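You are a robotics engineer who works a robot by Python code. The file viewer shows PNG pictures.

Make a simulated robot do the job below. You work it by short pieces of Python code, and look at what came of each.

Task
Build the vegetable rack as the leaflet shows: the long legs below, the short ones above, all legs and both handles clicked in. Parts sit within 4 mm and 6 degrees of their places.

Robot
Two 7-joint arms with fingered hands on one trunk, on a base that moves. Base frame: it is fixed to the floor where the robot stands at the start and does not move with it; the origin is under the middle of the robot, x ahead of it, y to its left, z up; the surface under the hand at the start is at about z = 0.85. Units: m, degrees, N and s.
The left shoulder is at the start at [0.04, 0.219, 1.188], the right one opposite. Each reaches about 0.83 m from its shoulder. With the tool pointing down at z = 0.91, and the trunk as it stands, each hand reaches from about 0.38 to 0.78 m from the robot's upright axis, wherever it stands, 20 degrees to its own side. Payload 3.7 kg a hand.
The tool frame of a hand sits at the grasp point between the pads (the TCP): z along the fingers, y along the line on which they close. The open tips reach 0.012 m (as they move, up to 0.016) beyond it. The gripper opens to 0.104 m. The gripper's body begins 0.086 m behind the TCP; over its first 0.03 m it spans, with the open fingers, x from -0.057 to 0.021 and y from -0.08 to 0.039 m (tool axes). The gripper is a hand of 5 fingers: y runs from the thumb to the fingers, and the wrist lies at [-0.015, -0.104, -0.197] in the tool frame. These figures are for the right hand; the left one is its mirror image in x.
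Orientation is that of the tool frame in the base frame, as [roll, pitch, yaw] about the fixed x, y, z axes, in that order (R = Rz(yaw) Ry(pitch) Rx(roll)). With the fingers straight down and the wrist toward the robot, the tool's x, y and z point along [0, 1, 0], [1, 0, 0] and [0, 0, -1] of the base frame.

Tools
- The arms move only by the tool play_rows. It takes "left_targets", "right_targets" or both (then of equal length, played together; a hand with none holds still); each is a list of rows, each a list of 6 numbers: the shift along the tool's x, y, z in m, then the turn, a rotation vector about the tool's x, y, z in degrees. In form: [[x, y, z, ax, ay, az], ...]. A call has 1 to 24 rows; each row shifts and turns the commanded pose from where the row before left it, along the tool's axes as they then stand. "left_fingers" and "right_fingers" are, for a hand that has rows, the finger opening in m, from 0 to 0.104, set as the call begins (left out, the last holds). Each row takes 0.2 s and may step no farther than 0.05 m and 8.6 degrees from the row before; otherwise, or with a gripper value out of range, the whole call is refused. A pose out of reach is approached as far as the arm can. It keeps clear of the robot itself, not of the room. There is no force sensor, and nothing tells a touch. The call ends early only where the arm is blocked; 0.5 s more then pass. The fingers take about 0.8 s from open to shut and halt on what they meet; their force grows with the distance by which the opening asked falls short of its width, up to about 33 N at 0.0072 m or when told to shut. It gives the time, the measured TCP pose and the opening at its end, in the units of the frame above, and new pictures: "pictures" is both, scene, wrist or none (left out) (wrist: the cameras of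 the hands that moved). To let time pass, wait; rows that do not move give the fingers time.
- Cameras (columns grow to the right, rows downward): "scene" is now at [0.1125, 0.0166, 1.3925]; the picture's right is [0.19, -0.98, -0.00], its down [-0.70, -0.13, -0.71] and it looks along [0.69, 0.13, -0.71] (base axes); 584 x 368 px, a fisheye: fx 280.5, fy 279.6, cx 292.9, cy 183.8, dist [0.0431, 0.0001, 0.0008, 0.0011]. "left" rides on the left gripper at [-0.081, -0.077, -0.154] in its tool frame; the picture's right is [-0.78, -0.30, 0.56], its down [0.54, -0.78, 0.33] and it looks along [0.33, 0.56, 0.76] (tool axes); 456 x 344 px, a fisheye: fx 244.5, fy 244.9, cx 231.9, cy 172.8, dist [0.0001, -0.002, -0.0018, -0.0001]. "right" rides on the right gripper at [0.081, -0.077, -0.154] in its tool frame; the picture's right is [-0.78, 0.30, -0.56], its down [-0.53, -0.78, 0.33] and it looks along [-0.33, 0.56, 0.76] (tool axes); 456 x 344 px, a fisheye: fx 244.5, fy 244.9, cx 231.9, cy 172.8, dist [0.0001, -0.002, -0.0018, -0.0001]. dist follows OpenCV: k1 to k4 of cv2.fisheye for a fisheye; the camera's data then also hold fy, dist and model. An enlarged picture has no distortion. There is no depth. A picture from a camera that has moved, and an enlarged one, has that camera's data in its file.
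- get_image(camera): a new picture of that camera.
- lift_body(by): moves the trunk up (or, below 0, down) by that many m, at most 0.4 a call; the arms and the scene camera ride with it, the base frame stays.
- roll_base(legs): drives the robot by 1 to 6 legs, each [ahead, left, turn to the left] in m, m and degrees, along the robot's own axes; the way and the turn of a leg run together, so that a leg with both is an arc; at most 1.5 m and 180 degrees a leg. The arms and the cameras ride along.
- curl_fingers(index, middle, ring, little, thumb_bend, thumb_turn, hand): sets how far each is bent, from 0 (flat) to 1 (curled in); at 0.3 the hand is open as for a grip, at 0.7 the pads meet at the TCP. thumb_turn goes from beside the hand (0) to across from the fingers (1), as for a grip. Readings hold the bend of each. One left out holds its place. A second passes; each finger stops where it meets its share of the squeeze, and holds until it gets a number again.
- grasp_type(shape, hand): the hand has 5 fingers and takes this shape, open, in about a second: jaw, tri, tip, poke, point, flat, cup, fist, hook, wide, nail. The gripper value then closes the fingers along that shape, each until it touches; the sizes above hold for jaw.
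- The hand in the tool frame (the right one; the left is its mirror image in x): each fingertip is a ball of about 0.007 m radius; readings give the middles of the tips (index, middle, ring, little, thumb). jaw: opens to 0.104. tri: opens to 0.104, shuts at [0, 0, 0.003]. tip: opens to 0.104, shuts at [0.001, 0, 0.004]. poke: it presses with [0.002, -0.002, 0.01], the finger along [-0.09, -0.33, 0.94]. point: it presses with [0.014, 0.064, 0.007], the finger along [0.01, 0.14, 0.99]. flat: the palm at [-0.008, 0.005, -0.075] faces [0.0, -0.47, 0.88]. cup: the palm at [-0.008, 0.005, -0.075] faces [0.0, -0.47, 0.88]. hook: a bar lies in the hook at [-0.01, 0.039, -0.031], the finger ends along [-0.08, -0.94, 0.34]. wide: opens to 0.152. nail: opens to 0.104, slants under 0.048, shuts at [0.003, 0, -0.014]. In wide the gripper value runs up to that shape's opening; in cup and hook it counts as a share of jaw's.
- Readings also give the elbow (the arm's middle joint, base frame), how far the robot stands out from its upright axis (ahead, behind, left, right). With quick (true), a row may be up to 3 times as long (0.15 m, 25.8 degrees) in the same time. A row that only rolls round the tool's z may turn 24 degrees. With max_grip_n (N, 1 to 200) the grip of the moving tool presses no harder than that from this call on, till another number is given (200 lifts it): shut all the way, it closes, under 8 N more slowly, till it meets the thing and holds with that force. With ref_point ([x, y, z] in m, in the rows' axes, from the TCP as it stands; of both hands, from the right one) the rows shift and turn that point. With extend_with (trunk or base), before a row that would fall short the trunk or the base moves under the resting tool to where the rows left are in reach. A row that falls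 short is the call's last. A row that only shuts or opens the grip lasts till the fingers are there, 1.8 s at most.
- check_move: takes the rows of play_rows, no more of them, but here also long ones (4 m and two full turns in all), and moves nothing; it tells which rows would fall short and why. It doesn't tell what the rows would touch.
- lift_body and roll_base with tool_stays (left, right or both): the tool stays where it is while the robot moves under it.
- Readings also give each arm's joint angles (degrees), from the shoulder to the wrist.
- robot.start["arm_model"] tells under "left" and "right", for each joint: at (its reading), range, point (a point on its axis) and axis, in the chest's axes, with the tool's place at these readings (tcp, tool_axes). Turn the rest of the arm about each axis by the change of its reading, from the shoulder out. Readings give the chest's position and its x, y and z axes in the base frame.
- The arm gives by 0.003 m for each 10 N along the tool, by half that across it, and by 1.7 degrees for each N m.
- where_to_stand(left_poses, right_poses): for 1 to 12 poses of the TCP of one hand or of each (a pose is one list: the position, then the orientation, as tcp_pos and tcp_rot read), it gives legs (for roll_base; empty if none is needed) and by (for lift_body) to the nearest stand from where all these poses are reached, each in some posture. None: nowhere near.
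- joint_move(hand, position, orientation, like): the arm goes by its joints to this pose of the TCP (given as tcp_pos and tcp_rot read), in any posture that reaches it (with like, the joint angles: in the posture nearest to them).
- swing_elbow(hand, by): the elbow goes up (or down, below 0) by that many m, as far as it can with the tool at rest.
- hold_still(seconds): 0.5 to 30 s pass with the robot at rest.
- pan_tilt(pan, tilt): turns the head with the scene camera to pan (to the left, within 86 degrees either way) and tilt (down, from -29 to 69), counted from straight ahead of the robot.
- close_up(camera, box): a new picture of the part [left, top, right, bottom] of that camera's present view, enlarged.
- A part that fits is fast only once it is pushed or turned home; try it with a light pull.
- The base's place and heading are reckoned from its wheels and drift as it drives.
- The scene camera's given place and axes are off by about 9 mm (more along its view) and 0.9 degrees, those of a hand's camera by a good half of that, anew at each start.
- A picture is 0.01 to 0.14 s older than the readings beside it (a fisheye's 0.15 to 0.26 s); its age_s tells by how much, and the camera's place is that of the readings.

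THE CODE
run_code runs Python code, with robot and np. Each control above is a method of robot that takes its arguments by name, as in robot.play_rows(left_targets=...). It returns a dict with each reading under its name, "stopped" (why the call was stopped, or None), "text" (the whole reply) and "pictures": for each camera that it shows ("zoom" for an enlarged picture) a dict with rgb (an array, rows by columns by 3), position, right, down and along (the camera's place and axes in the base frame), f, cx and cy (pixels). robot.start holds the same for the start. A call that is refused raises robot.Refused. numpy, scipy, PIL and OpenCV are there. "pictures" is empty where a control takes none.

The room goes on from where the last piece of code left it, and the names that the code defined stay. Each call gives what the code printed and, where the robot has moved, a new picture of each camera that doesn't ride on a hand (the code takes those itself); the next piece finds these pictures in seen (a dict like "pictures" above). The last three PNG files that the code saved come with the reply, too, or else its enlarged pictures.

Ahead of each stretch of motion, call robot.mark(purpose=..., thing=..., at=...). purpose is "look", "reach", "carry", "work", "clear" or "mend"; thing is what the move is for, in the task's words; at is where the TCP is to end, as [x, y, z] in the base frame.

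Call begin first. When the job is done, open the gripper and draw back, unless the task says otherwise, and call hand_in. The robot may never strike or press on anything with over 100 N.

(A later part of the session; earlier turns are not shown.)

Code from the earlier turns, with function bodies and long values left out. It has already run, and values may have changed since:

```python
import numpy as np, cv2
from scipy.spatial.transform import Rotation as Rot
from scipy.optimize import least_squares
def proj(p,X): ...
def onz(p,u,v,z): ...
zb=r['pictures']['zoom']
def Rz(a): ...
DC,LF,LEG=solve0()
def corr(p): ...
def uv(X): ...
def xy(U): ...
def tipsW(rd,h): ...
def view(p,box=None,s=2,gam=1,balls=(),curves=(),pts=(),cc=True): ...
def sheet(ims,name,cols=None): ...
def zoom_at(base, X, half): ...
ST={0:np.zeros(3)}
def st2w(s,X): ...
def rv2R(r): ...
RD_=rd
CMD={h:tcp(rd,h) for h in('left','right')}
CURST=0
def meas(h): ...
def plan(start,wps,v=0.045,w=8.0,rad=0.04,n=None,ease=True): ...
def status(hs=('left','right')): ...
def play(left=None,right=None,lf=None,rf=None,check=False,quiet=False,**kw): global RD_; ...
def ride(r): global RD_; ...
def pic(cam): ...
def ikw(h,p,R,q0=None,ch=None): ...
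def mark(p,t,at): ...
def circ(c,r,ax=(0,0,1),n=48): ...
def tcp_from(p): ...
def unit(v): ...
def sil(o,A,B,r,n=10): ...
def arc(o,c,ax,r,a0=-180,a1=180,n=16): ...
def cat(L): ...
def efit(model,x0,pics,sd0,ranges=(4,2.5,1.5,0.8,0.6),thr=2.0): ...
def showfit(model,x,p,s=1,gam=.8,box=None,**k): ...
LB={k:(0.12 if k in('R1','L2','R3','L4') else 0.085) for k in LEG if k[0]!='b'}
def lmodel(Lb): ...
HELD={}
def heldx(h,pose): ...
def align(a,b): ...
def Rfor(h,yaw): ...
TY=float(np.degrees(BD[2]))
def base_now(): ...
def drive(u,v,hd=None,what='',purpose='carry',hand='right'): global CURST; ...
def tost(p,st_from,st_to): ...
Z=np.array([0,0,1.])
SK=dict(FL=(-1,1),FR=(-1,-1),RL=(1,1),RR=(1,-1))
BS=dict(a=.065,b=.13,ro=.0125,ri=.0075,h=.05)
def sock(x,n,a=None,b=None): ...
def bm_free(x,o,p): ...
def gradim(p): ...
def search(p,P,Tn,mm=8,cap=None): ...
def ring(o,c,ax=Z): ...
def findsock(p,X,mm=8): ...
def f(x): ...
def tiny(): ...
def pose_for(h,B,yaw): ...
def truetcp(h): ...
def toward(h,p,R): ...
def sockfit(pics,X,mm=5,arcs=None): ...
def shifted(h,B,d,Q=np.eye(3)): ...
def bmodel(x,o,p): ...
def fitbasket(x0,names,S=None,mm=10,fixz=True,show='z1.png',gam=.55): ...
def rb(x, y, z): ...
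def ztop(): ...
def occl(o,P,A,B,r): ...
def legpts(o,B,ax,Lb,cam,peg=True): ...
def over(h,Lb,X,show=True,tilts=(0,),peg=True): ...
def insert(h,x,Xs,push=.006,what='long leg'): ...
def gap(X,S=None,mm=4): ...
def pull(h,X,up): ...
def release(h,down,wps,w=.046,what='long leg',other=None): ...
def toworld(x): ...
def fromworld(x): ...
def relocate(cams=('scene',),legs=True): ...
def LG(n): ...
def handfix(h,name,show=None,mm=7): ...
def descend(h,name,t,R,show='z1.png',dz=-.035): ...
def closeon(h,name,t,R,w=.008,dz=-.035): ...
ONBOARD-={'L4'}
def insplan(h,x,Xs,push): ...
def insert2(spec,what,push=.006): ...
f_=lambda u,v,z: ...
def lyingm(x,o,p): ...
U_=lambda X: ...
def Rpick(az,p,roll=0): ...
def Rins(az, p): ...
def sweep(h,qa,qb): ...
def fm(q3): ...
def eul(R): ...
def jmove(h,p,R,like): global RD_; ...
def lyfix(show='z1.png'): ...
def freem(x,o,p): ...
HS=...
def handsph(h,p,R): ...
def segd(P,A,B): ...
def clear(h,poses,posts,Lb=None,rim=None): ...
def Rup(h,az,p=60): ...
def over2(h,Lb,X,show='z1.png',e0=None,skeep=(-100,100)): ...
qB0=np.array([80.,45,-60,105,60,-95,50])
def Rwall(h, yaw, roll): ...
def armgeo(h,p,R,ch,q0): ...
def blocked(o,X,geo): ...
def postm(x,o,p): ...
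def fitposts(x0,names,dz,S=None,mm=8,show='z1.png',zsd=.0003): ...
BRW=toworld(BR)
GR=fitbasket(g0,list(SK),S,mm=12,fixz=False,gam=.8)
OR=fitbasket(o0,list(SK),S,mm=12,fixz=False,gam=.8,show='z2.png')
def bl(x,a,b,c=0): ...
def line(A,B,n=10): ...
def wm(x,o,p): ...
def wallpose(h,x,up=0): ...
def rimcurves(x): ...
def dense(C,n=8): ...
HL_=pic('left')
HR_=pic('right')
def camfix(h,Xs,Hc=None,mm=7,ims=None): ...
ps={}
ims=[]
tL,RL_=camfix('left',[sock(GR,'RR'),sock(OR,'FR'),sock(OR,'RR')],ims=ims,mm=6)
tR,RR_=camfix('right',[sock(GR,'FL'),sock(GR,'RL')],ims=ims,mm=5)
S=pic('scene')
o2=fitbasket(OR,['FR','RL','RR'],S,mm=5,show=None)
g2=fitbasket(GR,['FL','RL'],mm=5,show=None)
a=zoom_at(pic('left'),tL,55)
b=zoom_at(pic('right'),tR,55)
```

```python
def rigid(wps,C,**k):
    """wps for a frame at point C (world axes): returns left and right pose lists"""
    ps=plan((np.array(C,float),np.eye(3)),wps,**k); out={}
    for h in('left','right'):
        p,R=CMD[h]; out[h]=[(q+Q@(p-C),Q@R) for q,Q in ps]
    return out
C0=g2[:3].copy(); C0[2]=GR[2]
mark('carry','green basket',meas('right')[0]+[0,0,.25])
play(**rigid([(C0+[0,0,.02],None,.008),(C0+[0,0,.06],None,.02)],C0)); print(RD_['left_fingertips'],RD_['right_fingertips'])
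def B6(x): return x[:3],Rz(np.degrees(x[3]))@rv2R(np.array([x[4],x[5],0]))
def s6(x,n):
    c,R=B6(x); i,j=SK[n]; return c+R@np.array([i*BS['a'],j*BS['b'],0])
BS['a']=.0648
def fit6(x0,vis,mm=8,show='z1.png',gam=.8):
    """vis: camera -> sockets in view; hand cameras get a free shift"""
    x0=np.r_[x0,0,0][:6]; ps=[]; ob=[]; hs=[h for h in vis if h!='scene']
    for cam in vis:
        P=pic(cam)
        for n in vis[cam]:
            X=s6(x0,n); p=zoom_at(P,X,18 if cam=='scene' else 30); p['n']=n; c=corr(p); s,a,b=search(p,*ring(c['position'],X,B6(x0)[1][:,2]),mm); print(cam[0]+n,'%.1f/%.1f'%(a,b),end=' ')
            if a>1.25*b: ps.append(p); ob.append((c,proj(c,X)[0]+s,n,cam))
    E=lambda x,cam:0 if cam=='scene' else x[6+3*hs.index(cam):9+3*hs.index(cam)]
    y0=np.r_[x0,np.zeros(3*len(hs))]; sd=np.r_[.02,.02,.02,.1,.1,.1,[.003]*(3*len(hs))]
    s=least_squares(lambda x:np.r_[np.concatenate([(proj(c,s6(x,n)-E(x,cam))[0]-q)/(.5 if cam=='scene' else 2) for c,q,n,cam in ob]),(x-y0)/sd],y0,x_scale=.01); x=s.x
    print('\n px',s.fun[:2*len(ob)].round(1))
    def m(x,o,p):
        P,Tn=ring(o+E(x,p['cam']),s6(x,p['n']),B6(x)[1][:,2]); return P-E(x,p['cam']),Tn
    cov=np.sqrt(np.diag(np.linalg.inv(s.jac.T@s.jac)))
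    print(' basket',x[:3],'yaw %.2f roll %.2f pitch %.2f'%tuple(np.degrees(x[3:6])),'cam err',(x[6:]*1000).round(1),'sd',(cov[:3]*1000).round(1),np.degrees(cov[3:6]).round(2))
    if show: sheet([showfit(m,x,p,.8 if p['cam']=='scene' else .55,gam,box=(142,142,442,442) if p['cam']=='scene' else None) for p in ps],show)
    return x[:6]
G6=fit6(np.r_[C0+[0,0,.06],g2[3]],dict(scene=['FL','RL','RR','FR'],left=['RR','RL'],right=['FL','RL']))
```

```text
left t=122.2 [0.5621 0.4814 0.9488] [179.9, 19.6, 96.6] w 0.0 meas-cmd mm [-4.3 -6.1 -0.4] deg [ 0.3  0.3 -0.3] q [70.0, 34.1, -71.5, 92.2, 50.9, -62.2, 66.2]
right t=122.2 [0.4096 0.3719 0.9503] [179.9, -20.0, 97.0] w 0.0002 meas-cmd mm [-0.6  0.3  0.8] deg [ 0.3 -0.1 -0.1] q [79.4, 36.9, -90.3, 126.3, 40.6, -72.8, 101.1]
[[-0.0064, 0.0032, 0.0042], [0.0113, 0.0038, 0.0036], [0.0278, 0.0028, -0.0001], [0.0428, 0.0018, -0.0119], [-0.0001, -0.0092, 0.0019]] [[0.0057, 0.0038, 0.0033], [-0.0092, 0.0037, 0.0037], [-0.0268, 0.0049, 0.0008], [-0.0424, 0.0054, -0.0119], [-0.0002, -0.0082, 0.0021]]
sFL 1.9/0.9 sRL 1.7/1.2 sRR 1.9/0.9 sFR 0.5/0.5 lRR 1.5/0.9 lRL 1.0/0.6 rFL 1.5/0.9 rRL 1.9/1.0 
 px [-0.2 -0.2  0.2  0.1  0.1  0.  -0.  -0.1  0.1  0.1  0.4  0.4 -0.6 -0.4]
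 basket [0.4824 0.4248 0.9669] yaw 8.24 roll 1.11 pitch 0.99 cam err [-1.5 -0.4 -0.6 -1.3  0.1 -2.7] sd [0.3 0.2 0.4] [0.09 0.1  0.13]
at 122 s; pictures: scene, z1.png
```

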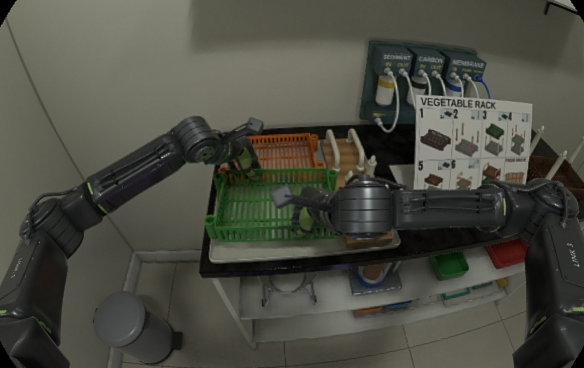

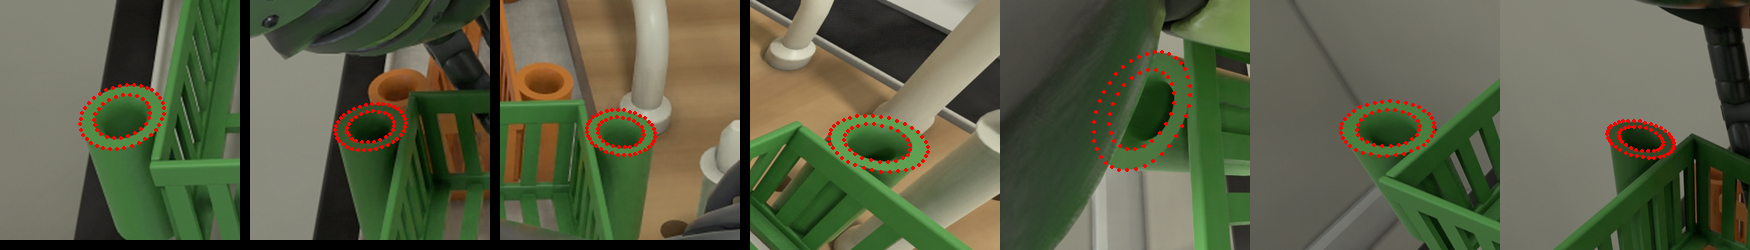

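```python
C0=G6[:3].copy(); Qlev=Rz(np.degrees(G6[3]))@B6(G6)[1].T
play(**rigid([(C0+[0,0,.185],Qlev)],C0,v=.04))
r=robot.lift_body(by=0.04); ride(r); print(r['trunk travel left (down, up)'],r['chest position']); status()
def carried(x,before,after):
    """basket pose x after the right hand went from one pose to another"""
    Q=after[1]@before[1].T; c,R=B6(x); c=after[0]+Q@(c-before[0]); R=Q@R; yaw=np.arctan2(R[1,0],R[0,0]); rv=Rot.from_matrix(Rz(-np.degrees(yaw))@R).as_rotvec(); return np.r_[c,yaw,rv[:2]]
G6=fit6(np.r_[C0+[0,0,.225],G6[3],0,0],dict(scene=['FL','RL','RR','FR'],left=['RR'],right=['FL','RL']),mm=10)
```

```text
left t=124.0 [0.5637 0.4802 1.1335] [179.2, 21.1, 96.5] w 0.0 meas-cmd mm [-3.  -7.  -1.3] deg [-0.2  0.6 -0.2] q [89.4, 31.4, -64.6, 88.5, 66.8, -78.0, 61.9]
right t=124.0 [0.4106 0.3718 1.1364] [178.8, -18.8, 97.5] w 0.0002 meas-cmd mm [0.1 0.5 2.4] deg [ 0.2 -0.1  0. ] q [101.2, 34.1, -74.2, 121.7, 71.6, -85.4, 93.0]
[-0.463, 0.008] [-0.015, 0.3471, 1.2249]
left t=125.1 [0.565 0.48  1.173] [179.0, 21.1, 96.2] w 0.0 meas-cmd mm [-3.  -7.  -1.3] deg [-0.2  0.6 -0.2] q [89.3, 31.7, -64.9, 88.9, 66.7, -77.8, 62.1]
right t=125.1 [0.4103 0.3718 1.1742] [178.8, -18.8, 97.5] w 0.0002 meas-cmd mm [0.1 0.5 2.4] deg [ 0.2 -0.1  0. ] q [101.1, 34.2, -74.6, 122.1, 71.2, -85.2, 93.3]
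sFL 1.9/0.9 sRL 1.8/1.0 sRR 0.5/0.5 sFR 2.1/1.1 lRR 2.0/0.8 rFL 1.8/0.7 rRL 1.8/0.9 
 px [ 0.1  0.  -0.1 -0.  -0.   0.   0.1  0.  -0.1 -0.1  0.1  0.2]
 basket [0.4834 0.4236 1.1924] yaw 7.72 roll 0.22 pitch -0.05 cam err [-1.4 -1.2  0.5 -1.  -0.2 -1.4] sd [0.2 0.1 0.1] [0.07 0.07 0.08]
at 125 s; pictures: scene, z1.png
```

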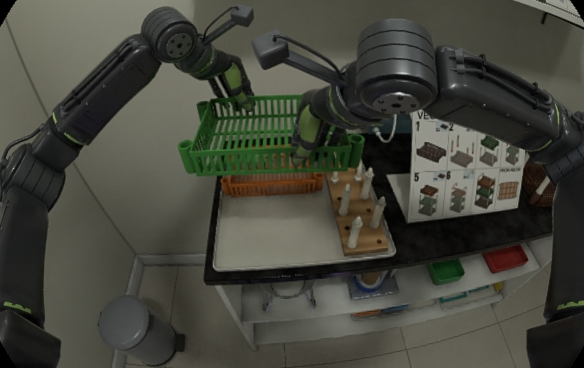

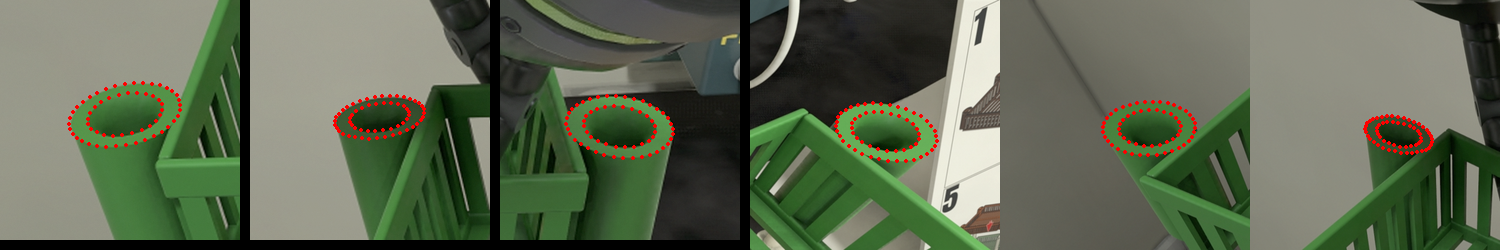

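```python
def drive_load(x,target,u0,what):
    p,a=base_now(); W=toworld(x[:4]); turn=np.degrees(target[3]-W[3]); pf=target[:3]-Rz(turn)@(W[:3]-p); U=uv(pf); n=Rz(a+turn-TY)@[1,0,0]; U=U-n*(U[0]-u0)/n[0]
    b=meas('right'); print('to',U[:2],'turn',turn); drive(U[0],U[1],a+turn,what=what); return carried(x,b,meas('right'))
G6=drive_load(G6,BRW,0.06,'green basket'); HD=RD_['robot x, y, heading'][2]
S=relocate(legs=False)
G6=fit6(G6,dict(scene=['FL','RL','FR'],left=['RR'],right=['FL','RL']),mm=8,show='z2.png')
BR=fitposts(fromworld(BRW),['FL','FR'],.12,S,mm=8)
```

```text
to [ 0.06   -0.6032] turn -4.518012199767996
legs [[ 0.142 -0.941 -4.518]] odo [0.1603, -0.5732, 0.4] chest [0.1661, -0.5725, 1.2256] [1.0, 0.0085, -0.0031] t 130.6
scene leaflet matches [(171, 10.0), (164, 9.1)]
station 5 [-0.0059  0.001 ] -0.9676497672425127 rms 0.29
sFL 1.9/0.8 sRL 1.8/0.9 sFR 1.9/0.9 lRR 1.8/0.8 rFL 1.6/0.8 rRL 1.7/0.8 
 px [ 0.1 -0.1 -0.   0.  -0.1 -0.   0.1  0.  -0.1  0.1  0.1 -0.1]
 basket [ 0.669  -0.5414  1.1939] yaw 2.59 roll -0.14 pitch -0.05 cam err [-1.8 -1.4  0.7 -1.9  0.   0.1] sd [0.2 0.1 0.1] [0.07 0.07 0.08]
FL 2.3 1.37 | FR 2.25 1.43 | px [ 0.9  0.2 -0.9  0.2]
posts [ 0.7243 -0.5373  0.9025  0.0613] yaw 3.51 uv [ 0.6051 -0.6616  0.9025] [(45, 46, 0.06), (45, 46, 0.06)]
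at 131 s; pictures: scene, z2.png, z1.png
```

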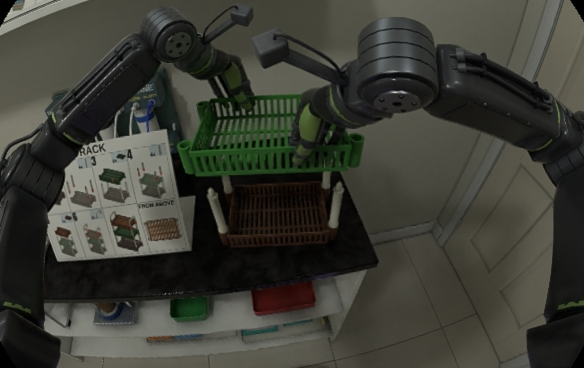

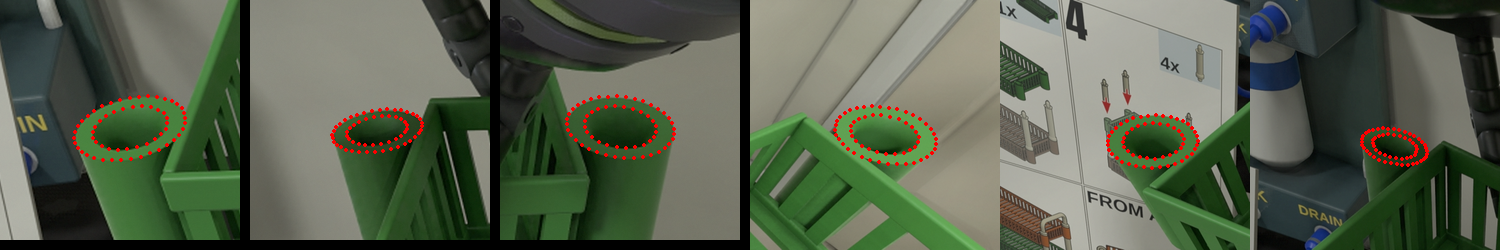

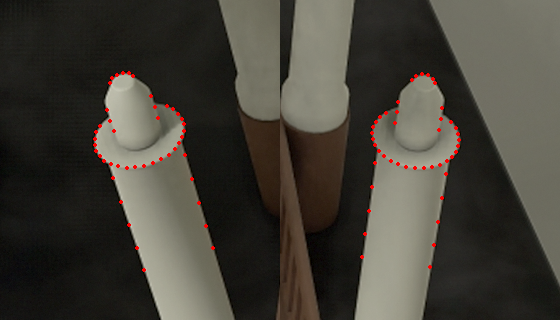

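```python
def togoal(x,goal,z):
    c,R=B6(x); return np.r_[goal[:2],z],Rz(np.degrees(goal[3]))@R.T,c
g,Q,C0=togoal(G6,BR,1.107)
mark('carry','green basket',meas('right')[0]+g-C0-[0,0,.035])
play(**rigid([(g+[0,0,.03],Q),(g,None,.012)],C0,v=.025,rad=.03))
G6=fit6(np.r_[g,BR[3],0,0],dict(scene=['FL','RL','FR','RR'],left=['RR'],right=['FL','RL']),mm=8,show='z2.png')
S=pic('scene'); B2=fitposts(BR,['FL','FR'],.12,S,mm=4)
for n in SK: print(n,((s6(G6,n)-sock(BR,n)-[0,0,.17])*1000).round(1))
```

```text
left t=132.4 [ 0.8096 -0.4856  1.0878] [179.2, 21.0, 92.2] w 0.0 meas-cmd mm [-3.5 -5.8 -0.9] deg [-0.2  0.6  0.1] q [81.0, 28.5, -67.1, 78.2, 61.0, -67.1, 56.4]
right t=132.4 [ 0.6477 -0.5835  1.087 ] [179.0, -18.9, 93.7] w 0.0002 meas-cmd mm [-0.4 -0.4  0.2] deg [0.3 0.1 0.4] q [89.4, 34.2, -80.9, 115.2, 58.2, -74.3, 87.0]
sFL 1.8/0.9 sRL 1.7/0.9 sFR 1.2/0.8 sRR 0.6/0.6 lRR 1.4/0.7 rFL 1.9/0.8 rRL 1.8/0.9 
 px [ 0.1 -0.2  0.   0.2 -0.1  0.   0.1 -0.   0.1  0.3 -0.1 -0.4]
 basket [ 0.725  -0.5376  1.1089] yaw 3.88 roll 0.18 pitch -0.03 cam err [-1.9 -2.8  2.1 -1.1  0.9  2.1] sd [0.3 0.1 0.2] [0.08 0.09 0.1 ]
FL 2.25 1.47 | FR 2.2 1.48 | px [-0.1 -0.   0.1 -0. ]
posts [ 0.7247 -0.5389  0.9025  0.0602] yaw 3.45 uv [ 0.6052 -0.6633  0.9025] [(45, 46, 0.08), (46, 46, 0.05)]
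FL [-0.1 -0.8 36.7]
FR [ 1.5 -0.7 35.9]
RL [-0.2  0.  36.8]
RR [ 1.5  0.1 36. ]
at 132 s; pictures: scene, z2.png, z1.png
```

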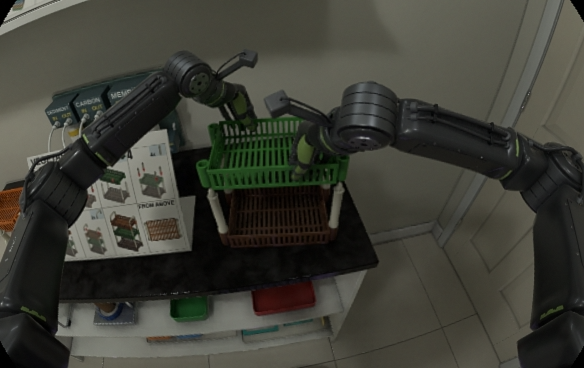

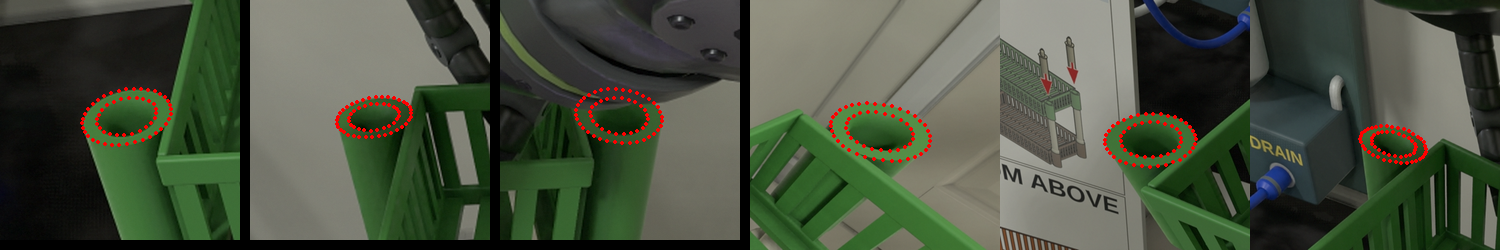

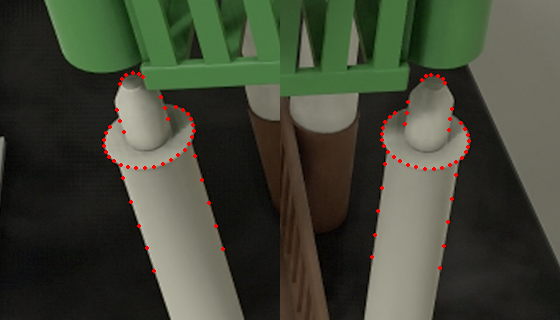

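```python
BR=B2; g,Q,C0=togoal(G6,BR,1.0725); e0={h:meas(h)[0]-CMD[h][0] for h in CMD}
mark('work','green basket',meas('right')[0]+g-C0)
play(**rigid([(g+[0,0,.026],Q,.005),(g,None,.005)],C0,rad=.003))
def give(): print('give',{h:((meas(h)[0]-CMD[h][0]-e0[h])*1000).round(1).tolist() for h in e0})
give()
G6=fit6(np.r_[g,BR[3],0,0],dict(scene=['FL','RL','FR','RR'],left=['RR'],right=['FL','RL']),mm=8,show=None)
for n in SK: print(n,((s6(G6,n)-sock(BR,n)-[0,0,.17])*1000).round(1))
def joints(x,dz,names=('FL','FR','RL','RR'),name='z1.png',gam=.7):
    S=pic('scene'); ims=[]
    for n in names:
        p=zoom_at(S,sock(x,n)+[0,0,dz],14); ims.append(view(p,(182,162,402,422),1.6,gam))
    sheet(ims,name)
joints(BR,.13)
```

```text
left t=134.5 [ 0.8096 -0.4899  1.0523] [179.0, 20.9, 91.5] w 0.0 meas-cmd mm [-3.6 -8.1  0.2] deg [ 0.1  0.4 -0.1] q [77.2, 28.2, -67.9, 78.0, 58.5, -63.5, 56.4]
right t=134.5 [ 0.6467 -0.5846  1.0531] [178.8, -18.7, 93.0] w 0.0002 meas-cmd mm [-0.8 -0.7  2.6] deg [ 0.3 -0.1  0.1] q [86.1, 34.3, -84.0, 116.2, 52.5, -72.5, 90.0]
give {'left': [-0.2, -2.3, 1.1], 'right': [-0.4, -0.3, 2.3]}
sFL 1.9/1.0 sRL 1.7/0.9 sFR 0.7/0.7 sRR 0.6/0.5 lRR 1.8/0.8 rFL 1.9/0.9 rRL 1.7/0.8 
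 px [-0.2 -0.2  0.2  0.2  0.1  0.1  0.5  0.5 -0.7 -0.5]
 basket [ 0.7232 -0.539   1.0722] yaw 2.52 roll 0.11 pitch 0.15 cam err [-2.2 -0.9  0.  -2.3  1.9 -2.8] sd [1.9 0.8 2.2] [0.14 0.93 0.24]
FL [0.6 1.1 0.2]
FR [-3.7  0.9 -0.3]
RL [ 0.7 -1.  -0.1]
RR [-3.5 -1.2 -0.6]
at 134 s; pictures: scene, z1.png
```

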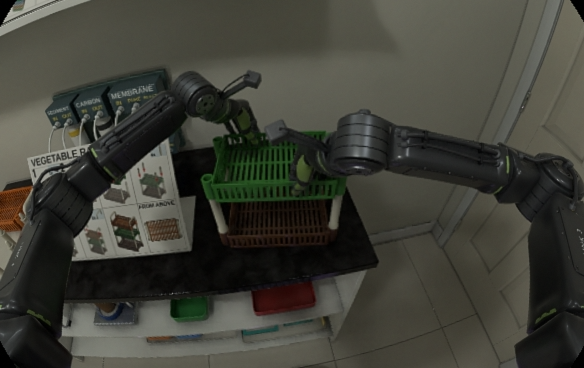

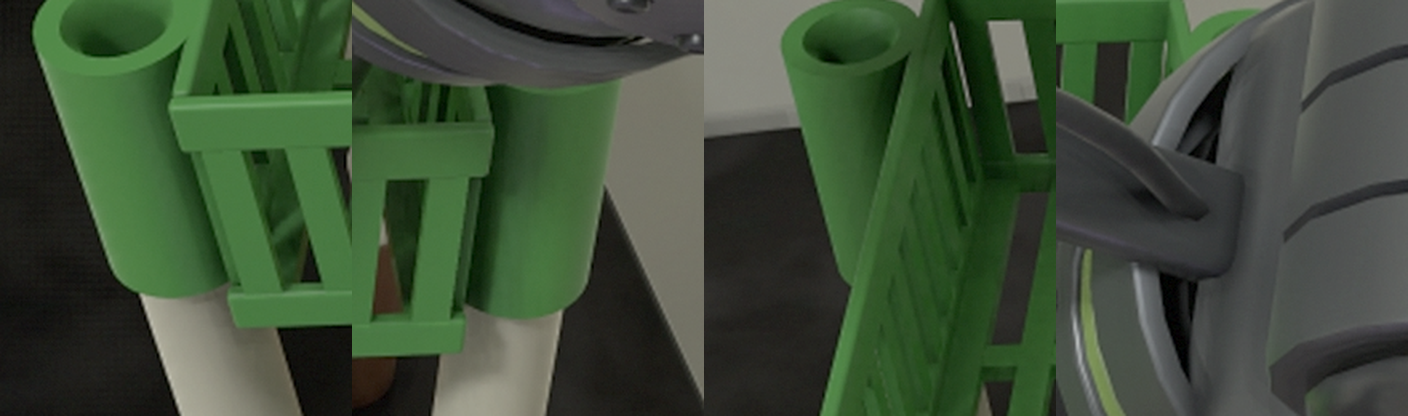

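```python
def brownz(S=None):
    S=S or pic('scene'); out=[]
    for n in('FL','FR'):
        X=sock(BR,n); p=zoom_at(S,X-[0,0,.015],16); c=corr(p); o=c['position']
        s,a,b=search(p,*cat([sil(o,X-.042*Z,X-.008*Z,.0125,6),arc(o,X-.05*Z,Z,.0125,-60,60,12),arc(o,X,Z,.0116,-75,75,20),sil(o,X+.016*Z,X+.03*Z,.0095,4)]),8)
        w=unit(np.cross(X-o,Z)); q=proj(c,X)[0]; J=np.array([proj(c,X+.001*w)[0]-q,proj(c,X+.001*Z)[0]-q]).T; out.append(np.linalg.solve(J,s).round(1).tolist())
    print('brown front sockets, sideways and up mm',out)
def updown(ds): play(**{h:[(CMD[h][0]+[0,0,d],CMD[h][1]) for d in ds] for h in CMD},quiet=True); give()
updown([-.002,-.004,-.005,-.005]); brownz()
G6=fit6(G6,dict(scene=['FL','RL'],left=['RR'],right=['FL','RL']),mm=5,show=None); joints(BR,.13,('FL','FR'),'z2.png')
updown([.004,.008,.011,.012]); brownz()
G6b=fit6(G6+[0,0,.004,0,0,0],dict(scene=['FL','RL'],left=['RR'],right=['FL','RL']),mm=6,show=None); joints(BR,.13,('FL','FR'))
```

```text
give {'left': [-0.2, -2.3, 5.6], 'right': [-0.1, 1.4, 7.1]}
brown front sockets, sideways and up mm [[-0.7, 1.4], [0.3, -2.9]]
sFL 1.9/1.0 sRL 1.7/0.9 lRR 1.7/0.7 rFL 1.8/0.8 rRL 1.7/0.8 
 px [-0.  -0.   0.   0.   0.   0.   0.1  0.1 -0.2 -0. ]
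 basket [ 0.725  -0.5381  1.0707] yaw 2.40 roll -0.04 pitch -0.20 cam err [-0.9 -0.4  0.  -0.8  1.  -1.4] sd [1.9 0.8 2.2] [0.14 0.93 0.24]
give {'left': [0.5, -3.4, -1.8], 'right': [-1.3, -0.4, 0.9]}
brown front sockets, sideways and up mm [[-0.5, 2.3], [-0.0, -3.0]]
sFL 1.8/0.9 sRL 1.7/0.9 lRR 1.9/0.8 rFL 1.8/0.9 rRL 1.7/0.9 
 px [-0.  -0.1  0.   0.   0.   0.   0.2  0.1 -0.3 -0.1]
 basket [ 0.7242 -0.5388  1.0764] yaw 2.38 roll -0.07 pitch 0.17 cam err [-1.6 -0.6 -0.   0.5  1.1 -0.6] sd [1.9 0.8 2.2] [0.14 0.93 0.24]
at 137 s; pictures: scene, z2.png, z1.png
```

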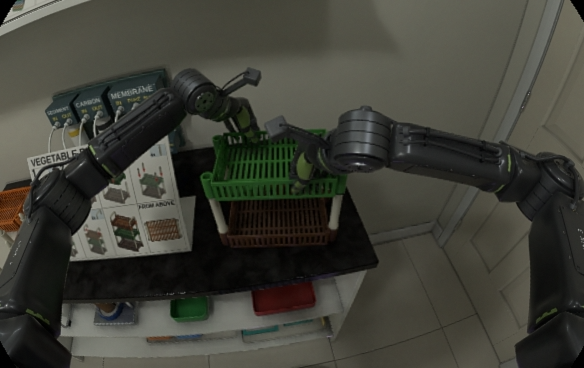

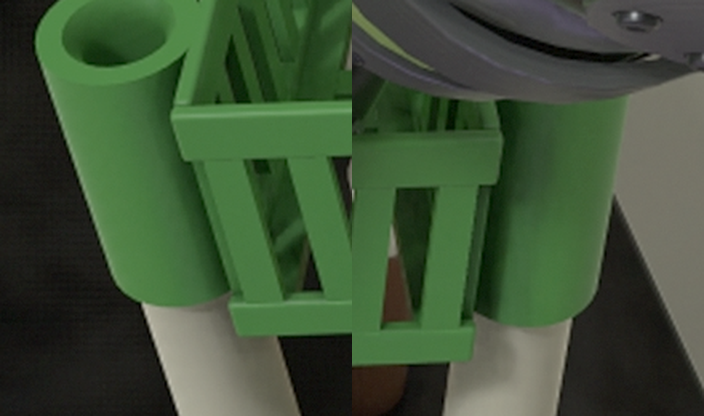

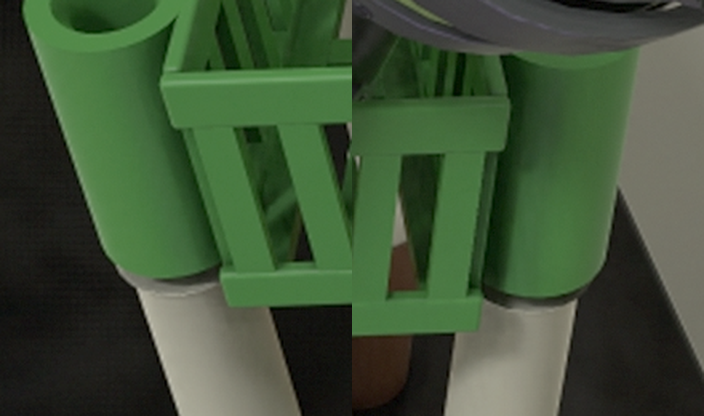

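```python
updown([-.004,-.008,-.009])
joints(BR,.13,('FL','FR'))
# handles from the earlier scene picture (station 0)
cb=corr(zb); HF={}
for n,(u,v) in dict(LF=(517,688),RF=(908,688),RB=(968,262)).items(): HF[n]=onz(cb,u/2,v/2,.875+.007); print(n,uv(HF[n]))
def Rsl(h,az,p):
    """slanted grip on an upright leg; az: where the tool points, to the hand's inner side of the table normal"""
    if h=='right': return Rins(az,p)
    F=Rz(az)@[1,0,0]; z=np.sin(np.radians(p))*F-np.cos(np.radians(p))*Z; y=Rz(az)@[0,1,0]; return np.c_[np.cross(y,z),y,z]
def leafd(C):
    E1=np.array([np.sin(LF[3]),-np.cos(LF[3]),0]);E2=np.array([np.cos(LF[3])*np.sin(LF[4]),np.sin(LF[3])*np.sin(LF[4]),np.cos(LF[4])]); d=C-LF[:3]
    return np.linalg.norm(d-np.clip(d@E1,0,.42)[:,None]*E1-np.clip(d@E2,0,.3)[:,None]*E2,axis=1)
HSo=HS.copy(); HSo[:5,1]=[.030,.030,.030,.031,-.031]; HSo[5:9,1]=[.042,.047,.038,-.043]
def clr(h,p,R,caps):
    C=p+(HSo[:,:3]*[-1 if h=='left' else 1,1,1])@R.T; r=HSo[:,3]; d={n:round(1000*(segd(C,A,B)-r-rr).min()) for n,(A,B,rr) in caps.items()}; d['leaf']=round(1000*(leafd(C)-r).min()); k=min(d,key=d.get); return k,d[k]
def boardcaps(names):
    c={n:(LEG[n]-[0,0,.1],LEG[n]-[0,0,.018],.0115) for n in names}; c.update({n+'p':(LEG[n]-[0,0,.02],LEG[n]-[0,0,.004],.006) for n in names})
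    for n,v in(('hL',.163),('hR',.093)): c[n]=(xy([.695,v,.88]),xy([.695,v,.945]),.009); c[n+'2']=(xy([.70,v,.95]),xy([.82,v,.95]),.009)
    c['or']=(xy([.68,.22,.905]),xy([.68,.46,.905]),.005); return c
ch=(xy([.06,.07,1.225]),Rz(TY))
for h,n,others in(('left','L1',['R2','L3','R4']),('right','R2',['L1','L3','R4']),('left','L3',['R4']),('right','R4',['L3']),('right','R4',[])):
    print(h,n,others)
    for p in(45,55):
        s=''
        for az in(20,45,65,90):
            R=Rsl(h,TY+(az if h=='right' else -az),p); P=LEG[n]-[0,0,.042]; a=ikw(h,P,R,qB0,ch); s+=' | az%d %s e%.0f m%d'%(az,clr(h,P,R,boardcaps(others)),a[1],a[3])
        print('  p',p,s)
```

```text
give {'left': [-0.1, -3.0, 3.5], 'right': [-0.1, 1.2, 3.8]}
LF [0.7031 0.1643 0.882 ]
RF [0.703  0.0931 0.882 ]
RB [0.8352 0.0938 0.882 ]
left L1 ['R2', 'L3', 'R4']
  p 45  | az20 ('R2', 52) e0 m18 | az45 ('L3', 57) e0 m10 | az65 ('L3', 50) e0 m11 | az90 ('L3', 39) e0 m21
  p 55  | az20 ('R2', 52) e0 m18 | az45 ('L3', 57) e0 m11 | az65 ('L3', 51) e0 m13 | az90 ('L3', 41) e0 m25
right R2 ['L1', 'L3', 'R4']
  p 45  | az20 ('L1', 16) e0 m11 | az45 ('L1', 34) e0 m24 | az65 ('L1', 40) e0 m27 | az90 ('leaf', 32) e0 m33
  p 55  | az20 ('L1', 17) e0 m14 | az45 ('L1', 35) e0 m27 | az65 ('leaf', 38) e0 m27 | az90 ('leaf', 23) e0 m35
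left L3 ['R4']
  p 45  | az20 ('R4', 52) e0 m20 | az45 ('R4', 66) e0 m28 | az65 ('R4', 61) e0 m30 | az90 ('R4', 48) e0 m42
  p 55  | az20 ('R4', 52) e0 m24 | az45 ('R4', 66) e0 m28 | az65 ('R4', 62) e0 m31 | az90 ('or', 45) e0 m45
right R4 ['L3']
  p 45  | az20 ('L3', 16) e0 m14 | az45 ('leaf', 16) e0 m27 | az65 ('leaf', -5) e0 m36 | az90 ('leaf', -9) e0 m42
  p 55  | az20 ('L3', 17) e0 m15 | az45 ('leaf', 10) e0 m27 | az65 ('leaf', -9) e0 m35 | az90 ('leaf', -18) e0 m42
right R4 []
  p 45  | az20 ('hR', 35) e0 m14 | az45 ('leaf', 16) e0 m27 | az65 ('leaf', -5) e0 m36 | az90 ('leaf', -9) e0 m42
  p 55  | az20 ('hR', 36) e0 m15 | az45 ('leaf', 10) e0 m27 | az65 ('leaf', -9) e0 m35 | az90 ('leaf', -18) e0 m42
at 138 s; pictures: scene, z1.png
```

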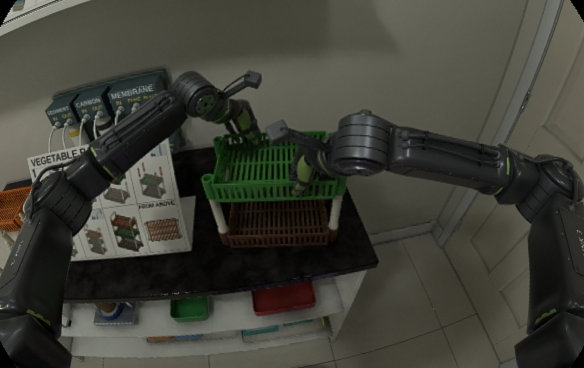

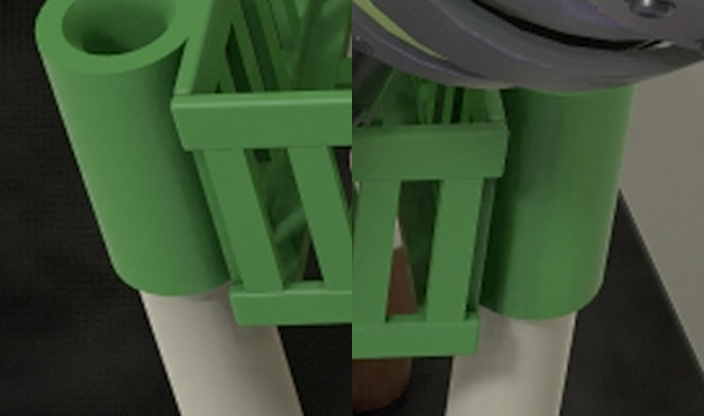

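```python
PS=55; ps={}
mark('clear','green basket',rb(.47,-.14,1.19))
for h,sg,az in(('left',1,-90),('right',-1,75)):
    p,R=CMD[h]; ps[h]=[(p+[0,0,.002],R)]*2+plan((p+[0,0,.002],R),[(p+[0,0,.06],None,.025),(rb(.47,sg*.14,1.19),Rsl(h,HD+az,PS))],v=.035,rad=.03)
play(**ps,lf=.046,rf=.046)
BRg=BR.copy(); BRg[2]=1.0715
GRN=fitbasket(BRg,list(SK),mm=8,fixz=False,gam=.8); B2=fitbasket(np.r_[GRN[:2],1.0715,GRN[3]],list(SK),mm=3,gam=.8,show=None); GRW=toworld(GRN)
r=drive(0.04,0.12,what='short legs',purpose='reach'); HD=RD_['robot x, y, heading'][2]
S=relocate()
```

```text
left t=140.9 [ 0.6258 -0.4371  1.187 ] [-179.2, 55.0, 91.3] w 0.0464 meas-cmd mm [-3.6 -7.2 -3. ] deg [-0.   0.5  0.2] q [60.9, 65.3, -43.8, 121.4, 85.3, -50.2, 72.1]
right t=140.9 [ 0.6294 -0.7101  1.1892] [-179.7, -55.2, 75.3] w 0.0448 meas-cmd mm [-2.  -0.2 -0.8] deg [0.2 0.1 0.1] q [76.6, 71.0, -62.3, 130.9, 64.2, -48.9, 103.2]
FL 1.85 0.95 | FR 1.93 0.91 | RL 1.75 1.02 | RR 1.89 1.0 | px [-0.4  0.4 -0.2 -0.   0.6  0.   0.  -0.5]
basket [ 0.7238 -0.5404  1.0718  0.0441] yaw 2.53 uv [ 0.604  -0.6645  1.0718] [(60, 60, 0.08), (56, 60, 0.08), (55, 60, 0.09), (54, 60, 0.12)]
FL 1.85 0.97 | FR 1.93 0.96 | RL 1.81 0.98 | RR 1.89 0.95 | px [ 0.8  0.3 -1.1 -0.   0.7  0.4 -0.3  0.2]
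basket [ 0.7238 -0.5404  1.0718  0.0442] yaw 2.53 uv [ 0.604  -0.6645  1.0718] [(60, 60, 0.08), (57, 60, 0.08), (53, 60, 0.09), (57, 60, 0.11)]
legs [[-0.069  0.709 10.407]] odo [0.0179, 0.1515, 10.8] chest [0.0235, 0.1521, 1.2354] [0.9834, 0.1814, -0.0017] t 145.6
scene leaflet matches [(117, 4.1), (222, 5.1)]
scene [('L1', [-0.3, -0.2], 33, True), ('L3', [-0.0, -0.7], 34, True), ('R2', [-0.3, -0.4], 33, True), ('R4', [-0.3, -0.9], 27, False)]
station 6 [-0.0026  0.0013] -0.7956377931992626 rms 0.41
at 146 s; pictures: scene, z1.png
```

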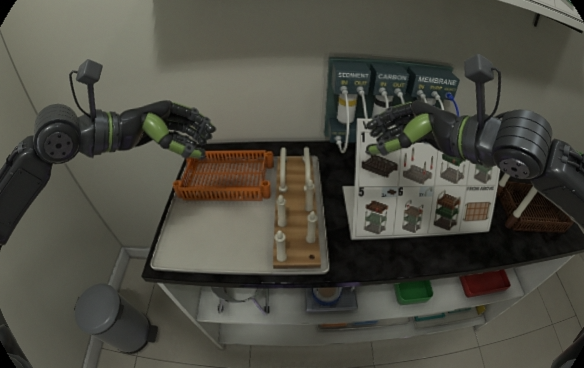

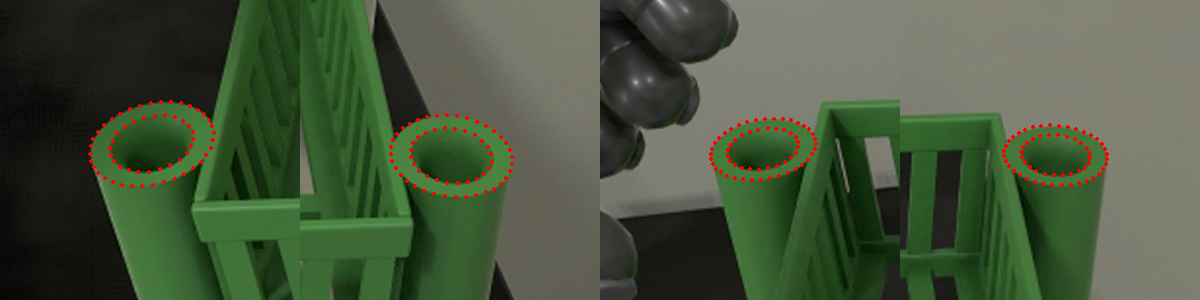

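```python
def slpose(h,name,az,back=0,up=0):
    R=Rsl(h,TY-np.degrees(ST[CURST][2])+az,PS); F=unit(np.r_[R[:2,2],0]); return LG(name)+[0,0,-.042+up]-F*(.002+back),R
def topm(o,Y): return cat([arc(o,Y-.02*Z,Z,.0114,-135,135,28),arc(o,Y,Z,.003,100,260,6),sil(o,Y-.016*Z,Y-.008*Z,.0056,3),sil(o,Y-.038*Z,Y-.03*Z,.0095,3)])
def legsfix(h,names,mm=8,ims=None):
    Hc=pic(h); ps=[]; ob=[]; H_,W_=Hc['rgb'].shape[:2]
    for n in names:
        Y=LG(n); q=proj(corr(Hc),Y-.02*Z)[0]
        if not(15<q[0]<W_-15 and 15<q[1]<H_-15): continue
        p=zoom_at(Hc,Y-.02*Z,42); p['Y']=Y; c=corr(p); s,a,b=search(p,*topm(c['position'],Y),mm); print(n,'%.1f/%.1f'%(a,b),end=' ')
        if a>1.25*b: ps.append(p); ob.append((c,proj(c,Y-.02*Z)[0]+s,Y-.02*Z))
    s=least_squares(lambda e:np.r_[np.concatenate([(proj(c,X-e)[0]-q)/2 for c,q,X in ob]),e/.003],np.zeros(3),x_scale=.01,loss='soft_l1')
    m=lambda x,o,p:topm(o,p['Y']-x)
    e,info=efit(m,s.x,ps,[.002]*3,ranges=(1.2,.8,.5),thr=.6); t,R=tcp_from(Hc); print(h,'err mm',(e*1000).round(1),info)
    if ims is not None: ims+=[showfit(m,e,p,.6,.7) for p in ps]
    return t+e,R
JOB=dict(left=('L1',-90),right=('R2',72)); ps={}
for h,(n,az) in JOB.items():
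    p,R=toward(h,*slpose(h,n,az,.03,.03)); ps[h]=plan(CMD[h],[(p+[0,0,.06]-.012*unit(np.r_[R[:2,2],0]),R),(p,None,.025)],v=.04,n=9)
mark('reach','short legs',slpose('right',*JOB['right'])[0]); play(**ps)
ims=[]; T_={}
for h,(n,az) in JOB.items():
    T_[h]=legsfix(h,sorted(ONBOARD),ims=ims); print('goal-hand',((slpose(h,n,az)[0]-T_[h][0])*1000).round(1))
sheet(ims,'z1.png')
```

```text
left t=148.4 [0.4461 0.2808 0.9686] [-179.7, 55.0, 100.7] w 0.0464 meas-cmd mm [ 0.1 -7.7 -3.3] deg [-0.2  0.6  0.1] q [32.7, 51.9, -54.3, 121.6, 39.5, -33.4, 85.4]
right t=148.4 [0.5092 0.158  0.9699] [-179.7, -55.1, 82.5] w 0.0449 meas-cmd mm [ 0.6 -1.3  0.1] deg [0.3 0.3 0.3] q [44.4, 54.8, -69.8, 122.8, 10.1, -41.3, 125.4]
L1 2.0/0.8 L3 2.1/1.0 R2 2.1/1.0 R4 2.4/1.2 left err mm [-1.7 -0.9  0.9] [(36, 46, 0.25), (46, 46, 0.15), (43, 46, 0.19), (23, 46, 0.31)]
goal-hand [  4.  -27.8 -32.4]
L1 1.8/0.7 L3 2.1/1.0 R2 2.0/0.7 R4 2.2/1.0 right err mm [-1.1  3.5 -2.2] [(43, 46, 0.11), (40, 46, 0.17), (46, 46, 0.07), (46, 46, 0.1)]
goal-hand [  2.1  26.9 -28.9]
at 148 s; pictures: scene
```

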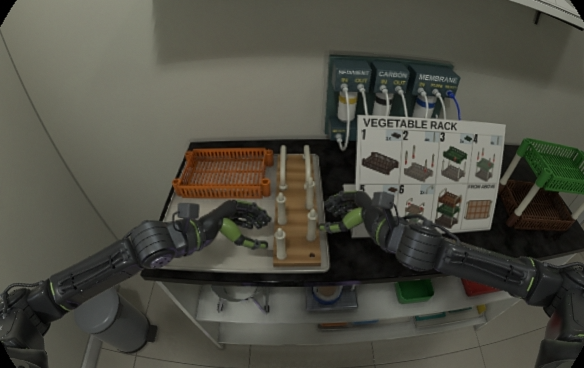

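```python
def moveto(goals,T_,v=.012,**kw):
    ps={h:plan(CMD[h],[(CMD[h][0]+goals[h]-T_[h][0],None)],v=v,n=5) for h in goals}; play(**ps,**kw)
moveto({h:slpose(h,*JOB[h])[0] for h in JOB},T_)
ims=[]
for h,(n,az) in JOB.items():
    T_[h]=legsfix(h,[n]+[k for k in sorted(ONBOARD) if k!=n and k not in('R4',)],mm=5); print('goal-hand',((slpose(h,n,az)[0]-T_[h][0])*1000).round(1))
    Hc=pic(h); ims.append(view(zoom_at(Hc,T_[h][0],55),None,1,.7))
S=pic('scene'); zs=zoom_at(S,(LG('L1')+LG('R2'))/2-[0,0,.03],45)
bl_=[(q+T_[h][0]-meas(h)[0],.007) for h in JOB for q in tipsW(RD_,h)]
sheet([view(zs,None,.8,.7,bl_)]+ims,'z1.png')
```

```text
left t=149.9 [0.4466 0.2534 0.9386] [-179.7, 55.0, 100.7] w 0.0464 meas-cmd mm [-3.4 -7.2 -0.9] deg [-0.2  0.6  0.1] q [29.2, 45.9, -55.9, 118.7, 31.2, -33.4, 87.4]
right t=149.9 [0.5086 0.1858 0.9398] [-179.9, -55.1, 82.7] w 0.0449 meas-cmd mm [-2.  -0.4 -1.1] deg [0.3 0.2 0.3] q [42.2, 48.4, -71.6, 118.4, 3.8, -42.2, 127.6]
L1 2.0/0.7 L3 2.2/1.0 R2 2.3/1.3 left err mm [-1.4  0.2  1.3] [(21, 46, 0.38), (46, 46, 0.05), (45, 46, 0.11)]
goal-hand [ 2.7 -1.  -1. ]
R2 2.1/0.8 L1 2.1/0.8 L3 2.2/1.1 right err mm [-0.5  3.1 -1.8] [(46, 46, 0.11), (46, 46, 0.1), (41, 46, 0.23)]
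goal-hand [ 3.2 -0.6 -0.7]
at 150 s; pictures: scene, z1.png
```

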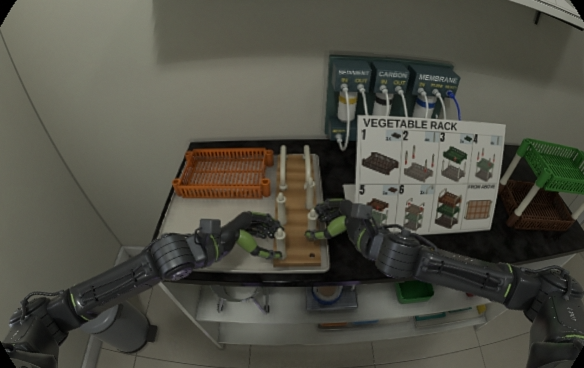

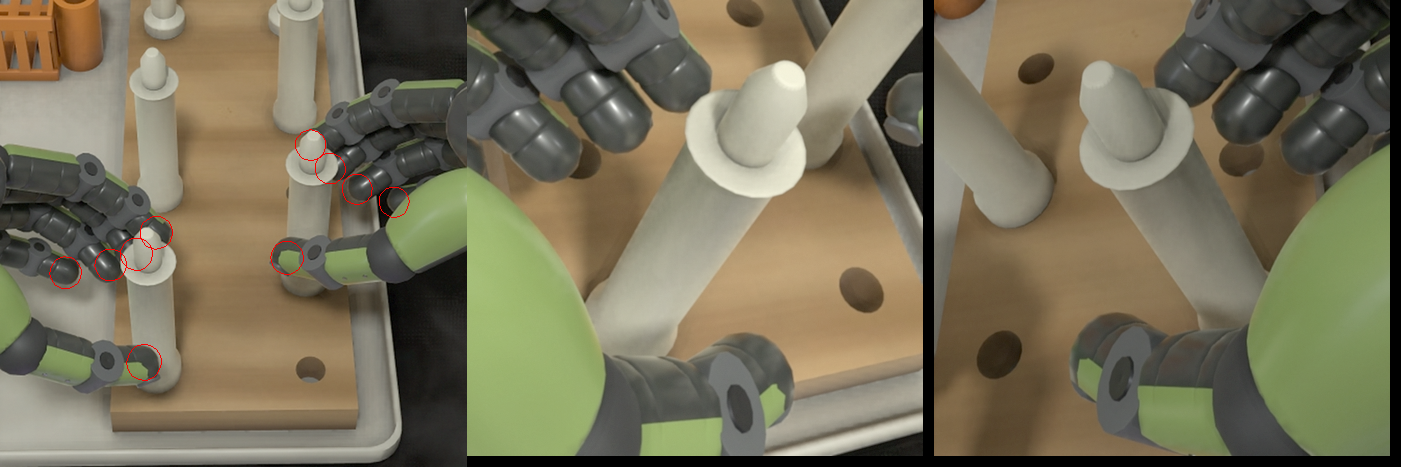

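```python
def shut(goals,T_,n=20,bias=.7):
    ps={h:[(CMD[h][0]+bias*(goals[h]-T_[h][0]),CMD[h][1])]*6 for h in goals}
    play(**ps,**{h[0]+'f':0.0 for h in goals},max_grip_n=n)
    for h in goals: print(h,RD_[h+'_fingertips'])
shut({h:slpose(h,*JOB[h])[0] for h in JOB},T_)
def sethold(h,name,az):
    p,R=slpose(h,name,az); HELD[h]=(R.T@(LG(name)-[0,0,.02+LB[name]]-p),R.T@Z)
for h in JOB: sethold(h,*JOB[h])
a=zoom_at(pic('left'),T_['left'][0],55); b=zoom_at(pic('right'),T_['right'][0],55); sheet([view(a,None,.9,.7),view(b,None,.9,.7)],'z1.png')
```

```text
left t=151.5 [0.4501 0.2521 0.9371] [-179.7, 55.0, 100.7] w 0.0125 meas-cmd mm [-1.8 -7.8 -1.7] deg [-0.2  0.6  0.1] q [29.6, 45.5, -56.0, 117.9, 31.6, -33.2, 87.1]
right t=151.5 [0.5114 0.1863 0.9403] [-179.9, -55.1, 82.7] w 0.0118 meas-cmd mm [-1.5  0.5 -0.2] deg [0.3 0.2 0.3] q [42.4, 48.4, -71.5, 117.9, 4.1, -41.8, 127.4]
left [[-0.0059, 0.0147, 0.0048], [0.0118, 0.012, 0.0048], [0.0267, 0.0086, 0.0003], [0.0432, 0.0095, -0.0125], [-0.0002, -0.0169, 0.0031]]
right [[0.0062, 0.0119, 0.0059], [-0.0113, 0.0119, 0.0044], [-0.0275, 0.0069, 0.0001], [-0.042, 0.0102, -0.0117], [0.0, -0.0178, 0.0027]]
at 151 s; pictures: scene, z1.png
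```

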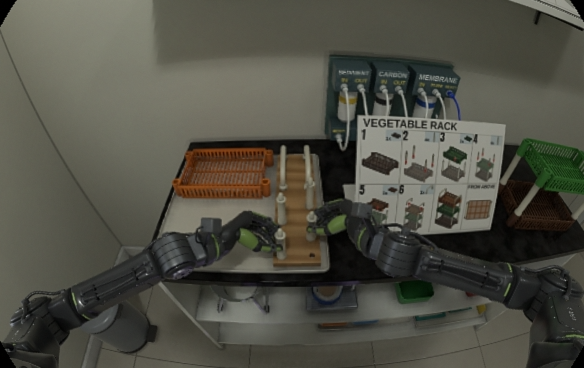

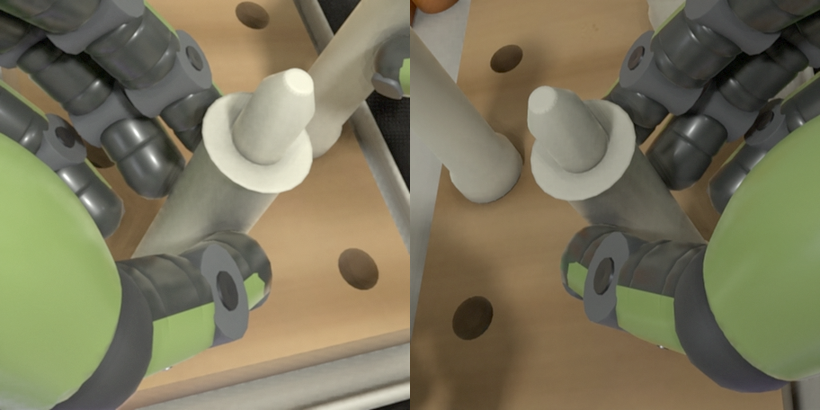

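```python
def liftout(hs,az={'left':-75,'right':75},z=1.19):
    ps={}
    for h in hs:
        p0,R0=CMD[h]; sg=1 if h=='left' else -1
        ps[h]=plan(CMD[h],[(p0+[0,0,.03],None,.012),(p0+[0,0,.12],None),(rb(.48,sg*.14,z),Rsl(h,HD+az[h],PS))],v=.042,rad=.035)
    return ps
mark('carry','short legs',rb(.48,-.14,1.19)); play(**liftout(JOB)); ONBOARD-={'L1','R2'}
for h in JOB: print(h,RD_[h+'_fingertips'])
def torack(what,W,dist=.55,**k):
    U=uv(W[:3]-Rz(np.degrees(W[3]))@[dist,0,0]); return drive(U[0],U[1],np.degrees(W[3]),what=what,**k)
torack('short legs',GRW); HD=RD_['robot x, y, heading'][2]
S=relocate(legs=False)
GRN=fitbasket(fromworld(GRW),list(SK),S,mm=10,gam=.8)
for h in JOB: print(h,RD_[h+'_fingertips'])
for h,n,az in(('left','RL',-75),('right','RR',75)):
    R=Rsl(h,HD+az,PS); p=sock(GRN,n)-R@HELD[h][0]; C=st2w(CURST,handsph(h,p,R)[0]); print(h,ikw(h,p,R),'leaflet gap',(leafd(C)-HS[:,3]).min().round(3))
```

```text
left t=154.3 [0.4622 0.3712 1.1872] [-179.3, 54.9, 116.6] w 0.0099 meas-cmd mm [-1.  -7.8 -2.8] deg [-0.1  0.4  0.2] q [57.3, 61.3, -36.8, 129.7, 63.1, -62.4, 97.4]
right t=154.3 [0.5145 0.104  1.1875] [-179.5, -55.0, 85.3] w 0.0072 meas-cmd mm [-1.1  0.1 -2.5] deg [ 0.   0.3 -0.1] q [76.2, 68.2, -60.3, 128.6, 65.2, -51.1, 101.6]
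left [[-0.0078, 0.0145, 0.0043], [0.0118, 0.012, 0.0048], [0.0267, 0.0086, 0.0003], [0.0422, 0.0093, -0.0116], [0.0004, -0.0128, 0.0026]]
right [[0.0074, 0.01, 0.0052], [-0.0116, 0.0113, 0.0027], [-0.0268, 0.0049, 0.0], [-0.0412, 0.007, -0.0121], [0.0, -0.0151, 0.0024]]
legs [[ 0.068 -0.73  -8.442]] odo [0.1645, -0.5625, 1.4] chest [0.1635, -0.5667, 1.2265] [0.9995, 0.0304, -0.0019] t 159.2
scene leaflet matches [(134, 1.8), (198, 1.5)]
station 7 [-0.0003  0.0051] -1.0188532024806127 rms 0.26
FL 1.89 0.91 | FR 1.9 0.9 | RL 1.79 1.0 | RR 1.82 0.99 | px [ 0.5  0.5 -0.7  0.1  0.9 -0.  -0.6  0. ]
basket [ 0.7181 -0.5421  1.0723  0.0475] yaw 2.72 uv [ 0.6037 -0.6626  1.0723] [(60, 60, 0.06), (54, 60, 0.06), (53, 60, 0.09), (57, 60, 0.09)]
left [[-0.0054, 0.014, 0.0058], [0.0115, 0.0108, 0.0037], [0.0267, 0.0086, 0.0003], [0.0422, 0.0093, -0.0116], [0.0004, -0.0128, 0.0026]]
right [[0.0148, 0.0077, 0.004], [-0.0111, 0.0049, 0.0019], [-0.0276, 0.0028, -0.0008], [-0.0417, 0.0052, -0.0126], [-0.0034, -0.0129, 0.0029]]
left (array([ 61.,  45., -45.,  95.,  64., -51.,  74.]), np.float64(0.0), np.float64(0.0), 49, array([ 0.4 , -0.13,  1.12])) leaflet gap 0.022
right (array([ 70.,  47., -59.,  95.,  64., -45.,  82.]), np.float64(0.0), np.float64(0.0), 49, array([ 0.43, -1.  ,  1.16])) leaflet gap 0.36
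at 159 s; pictures: scene, z1.png
```

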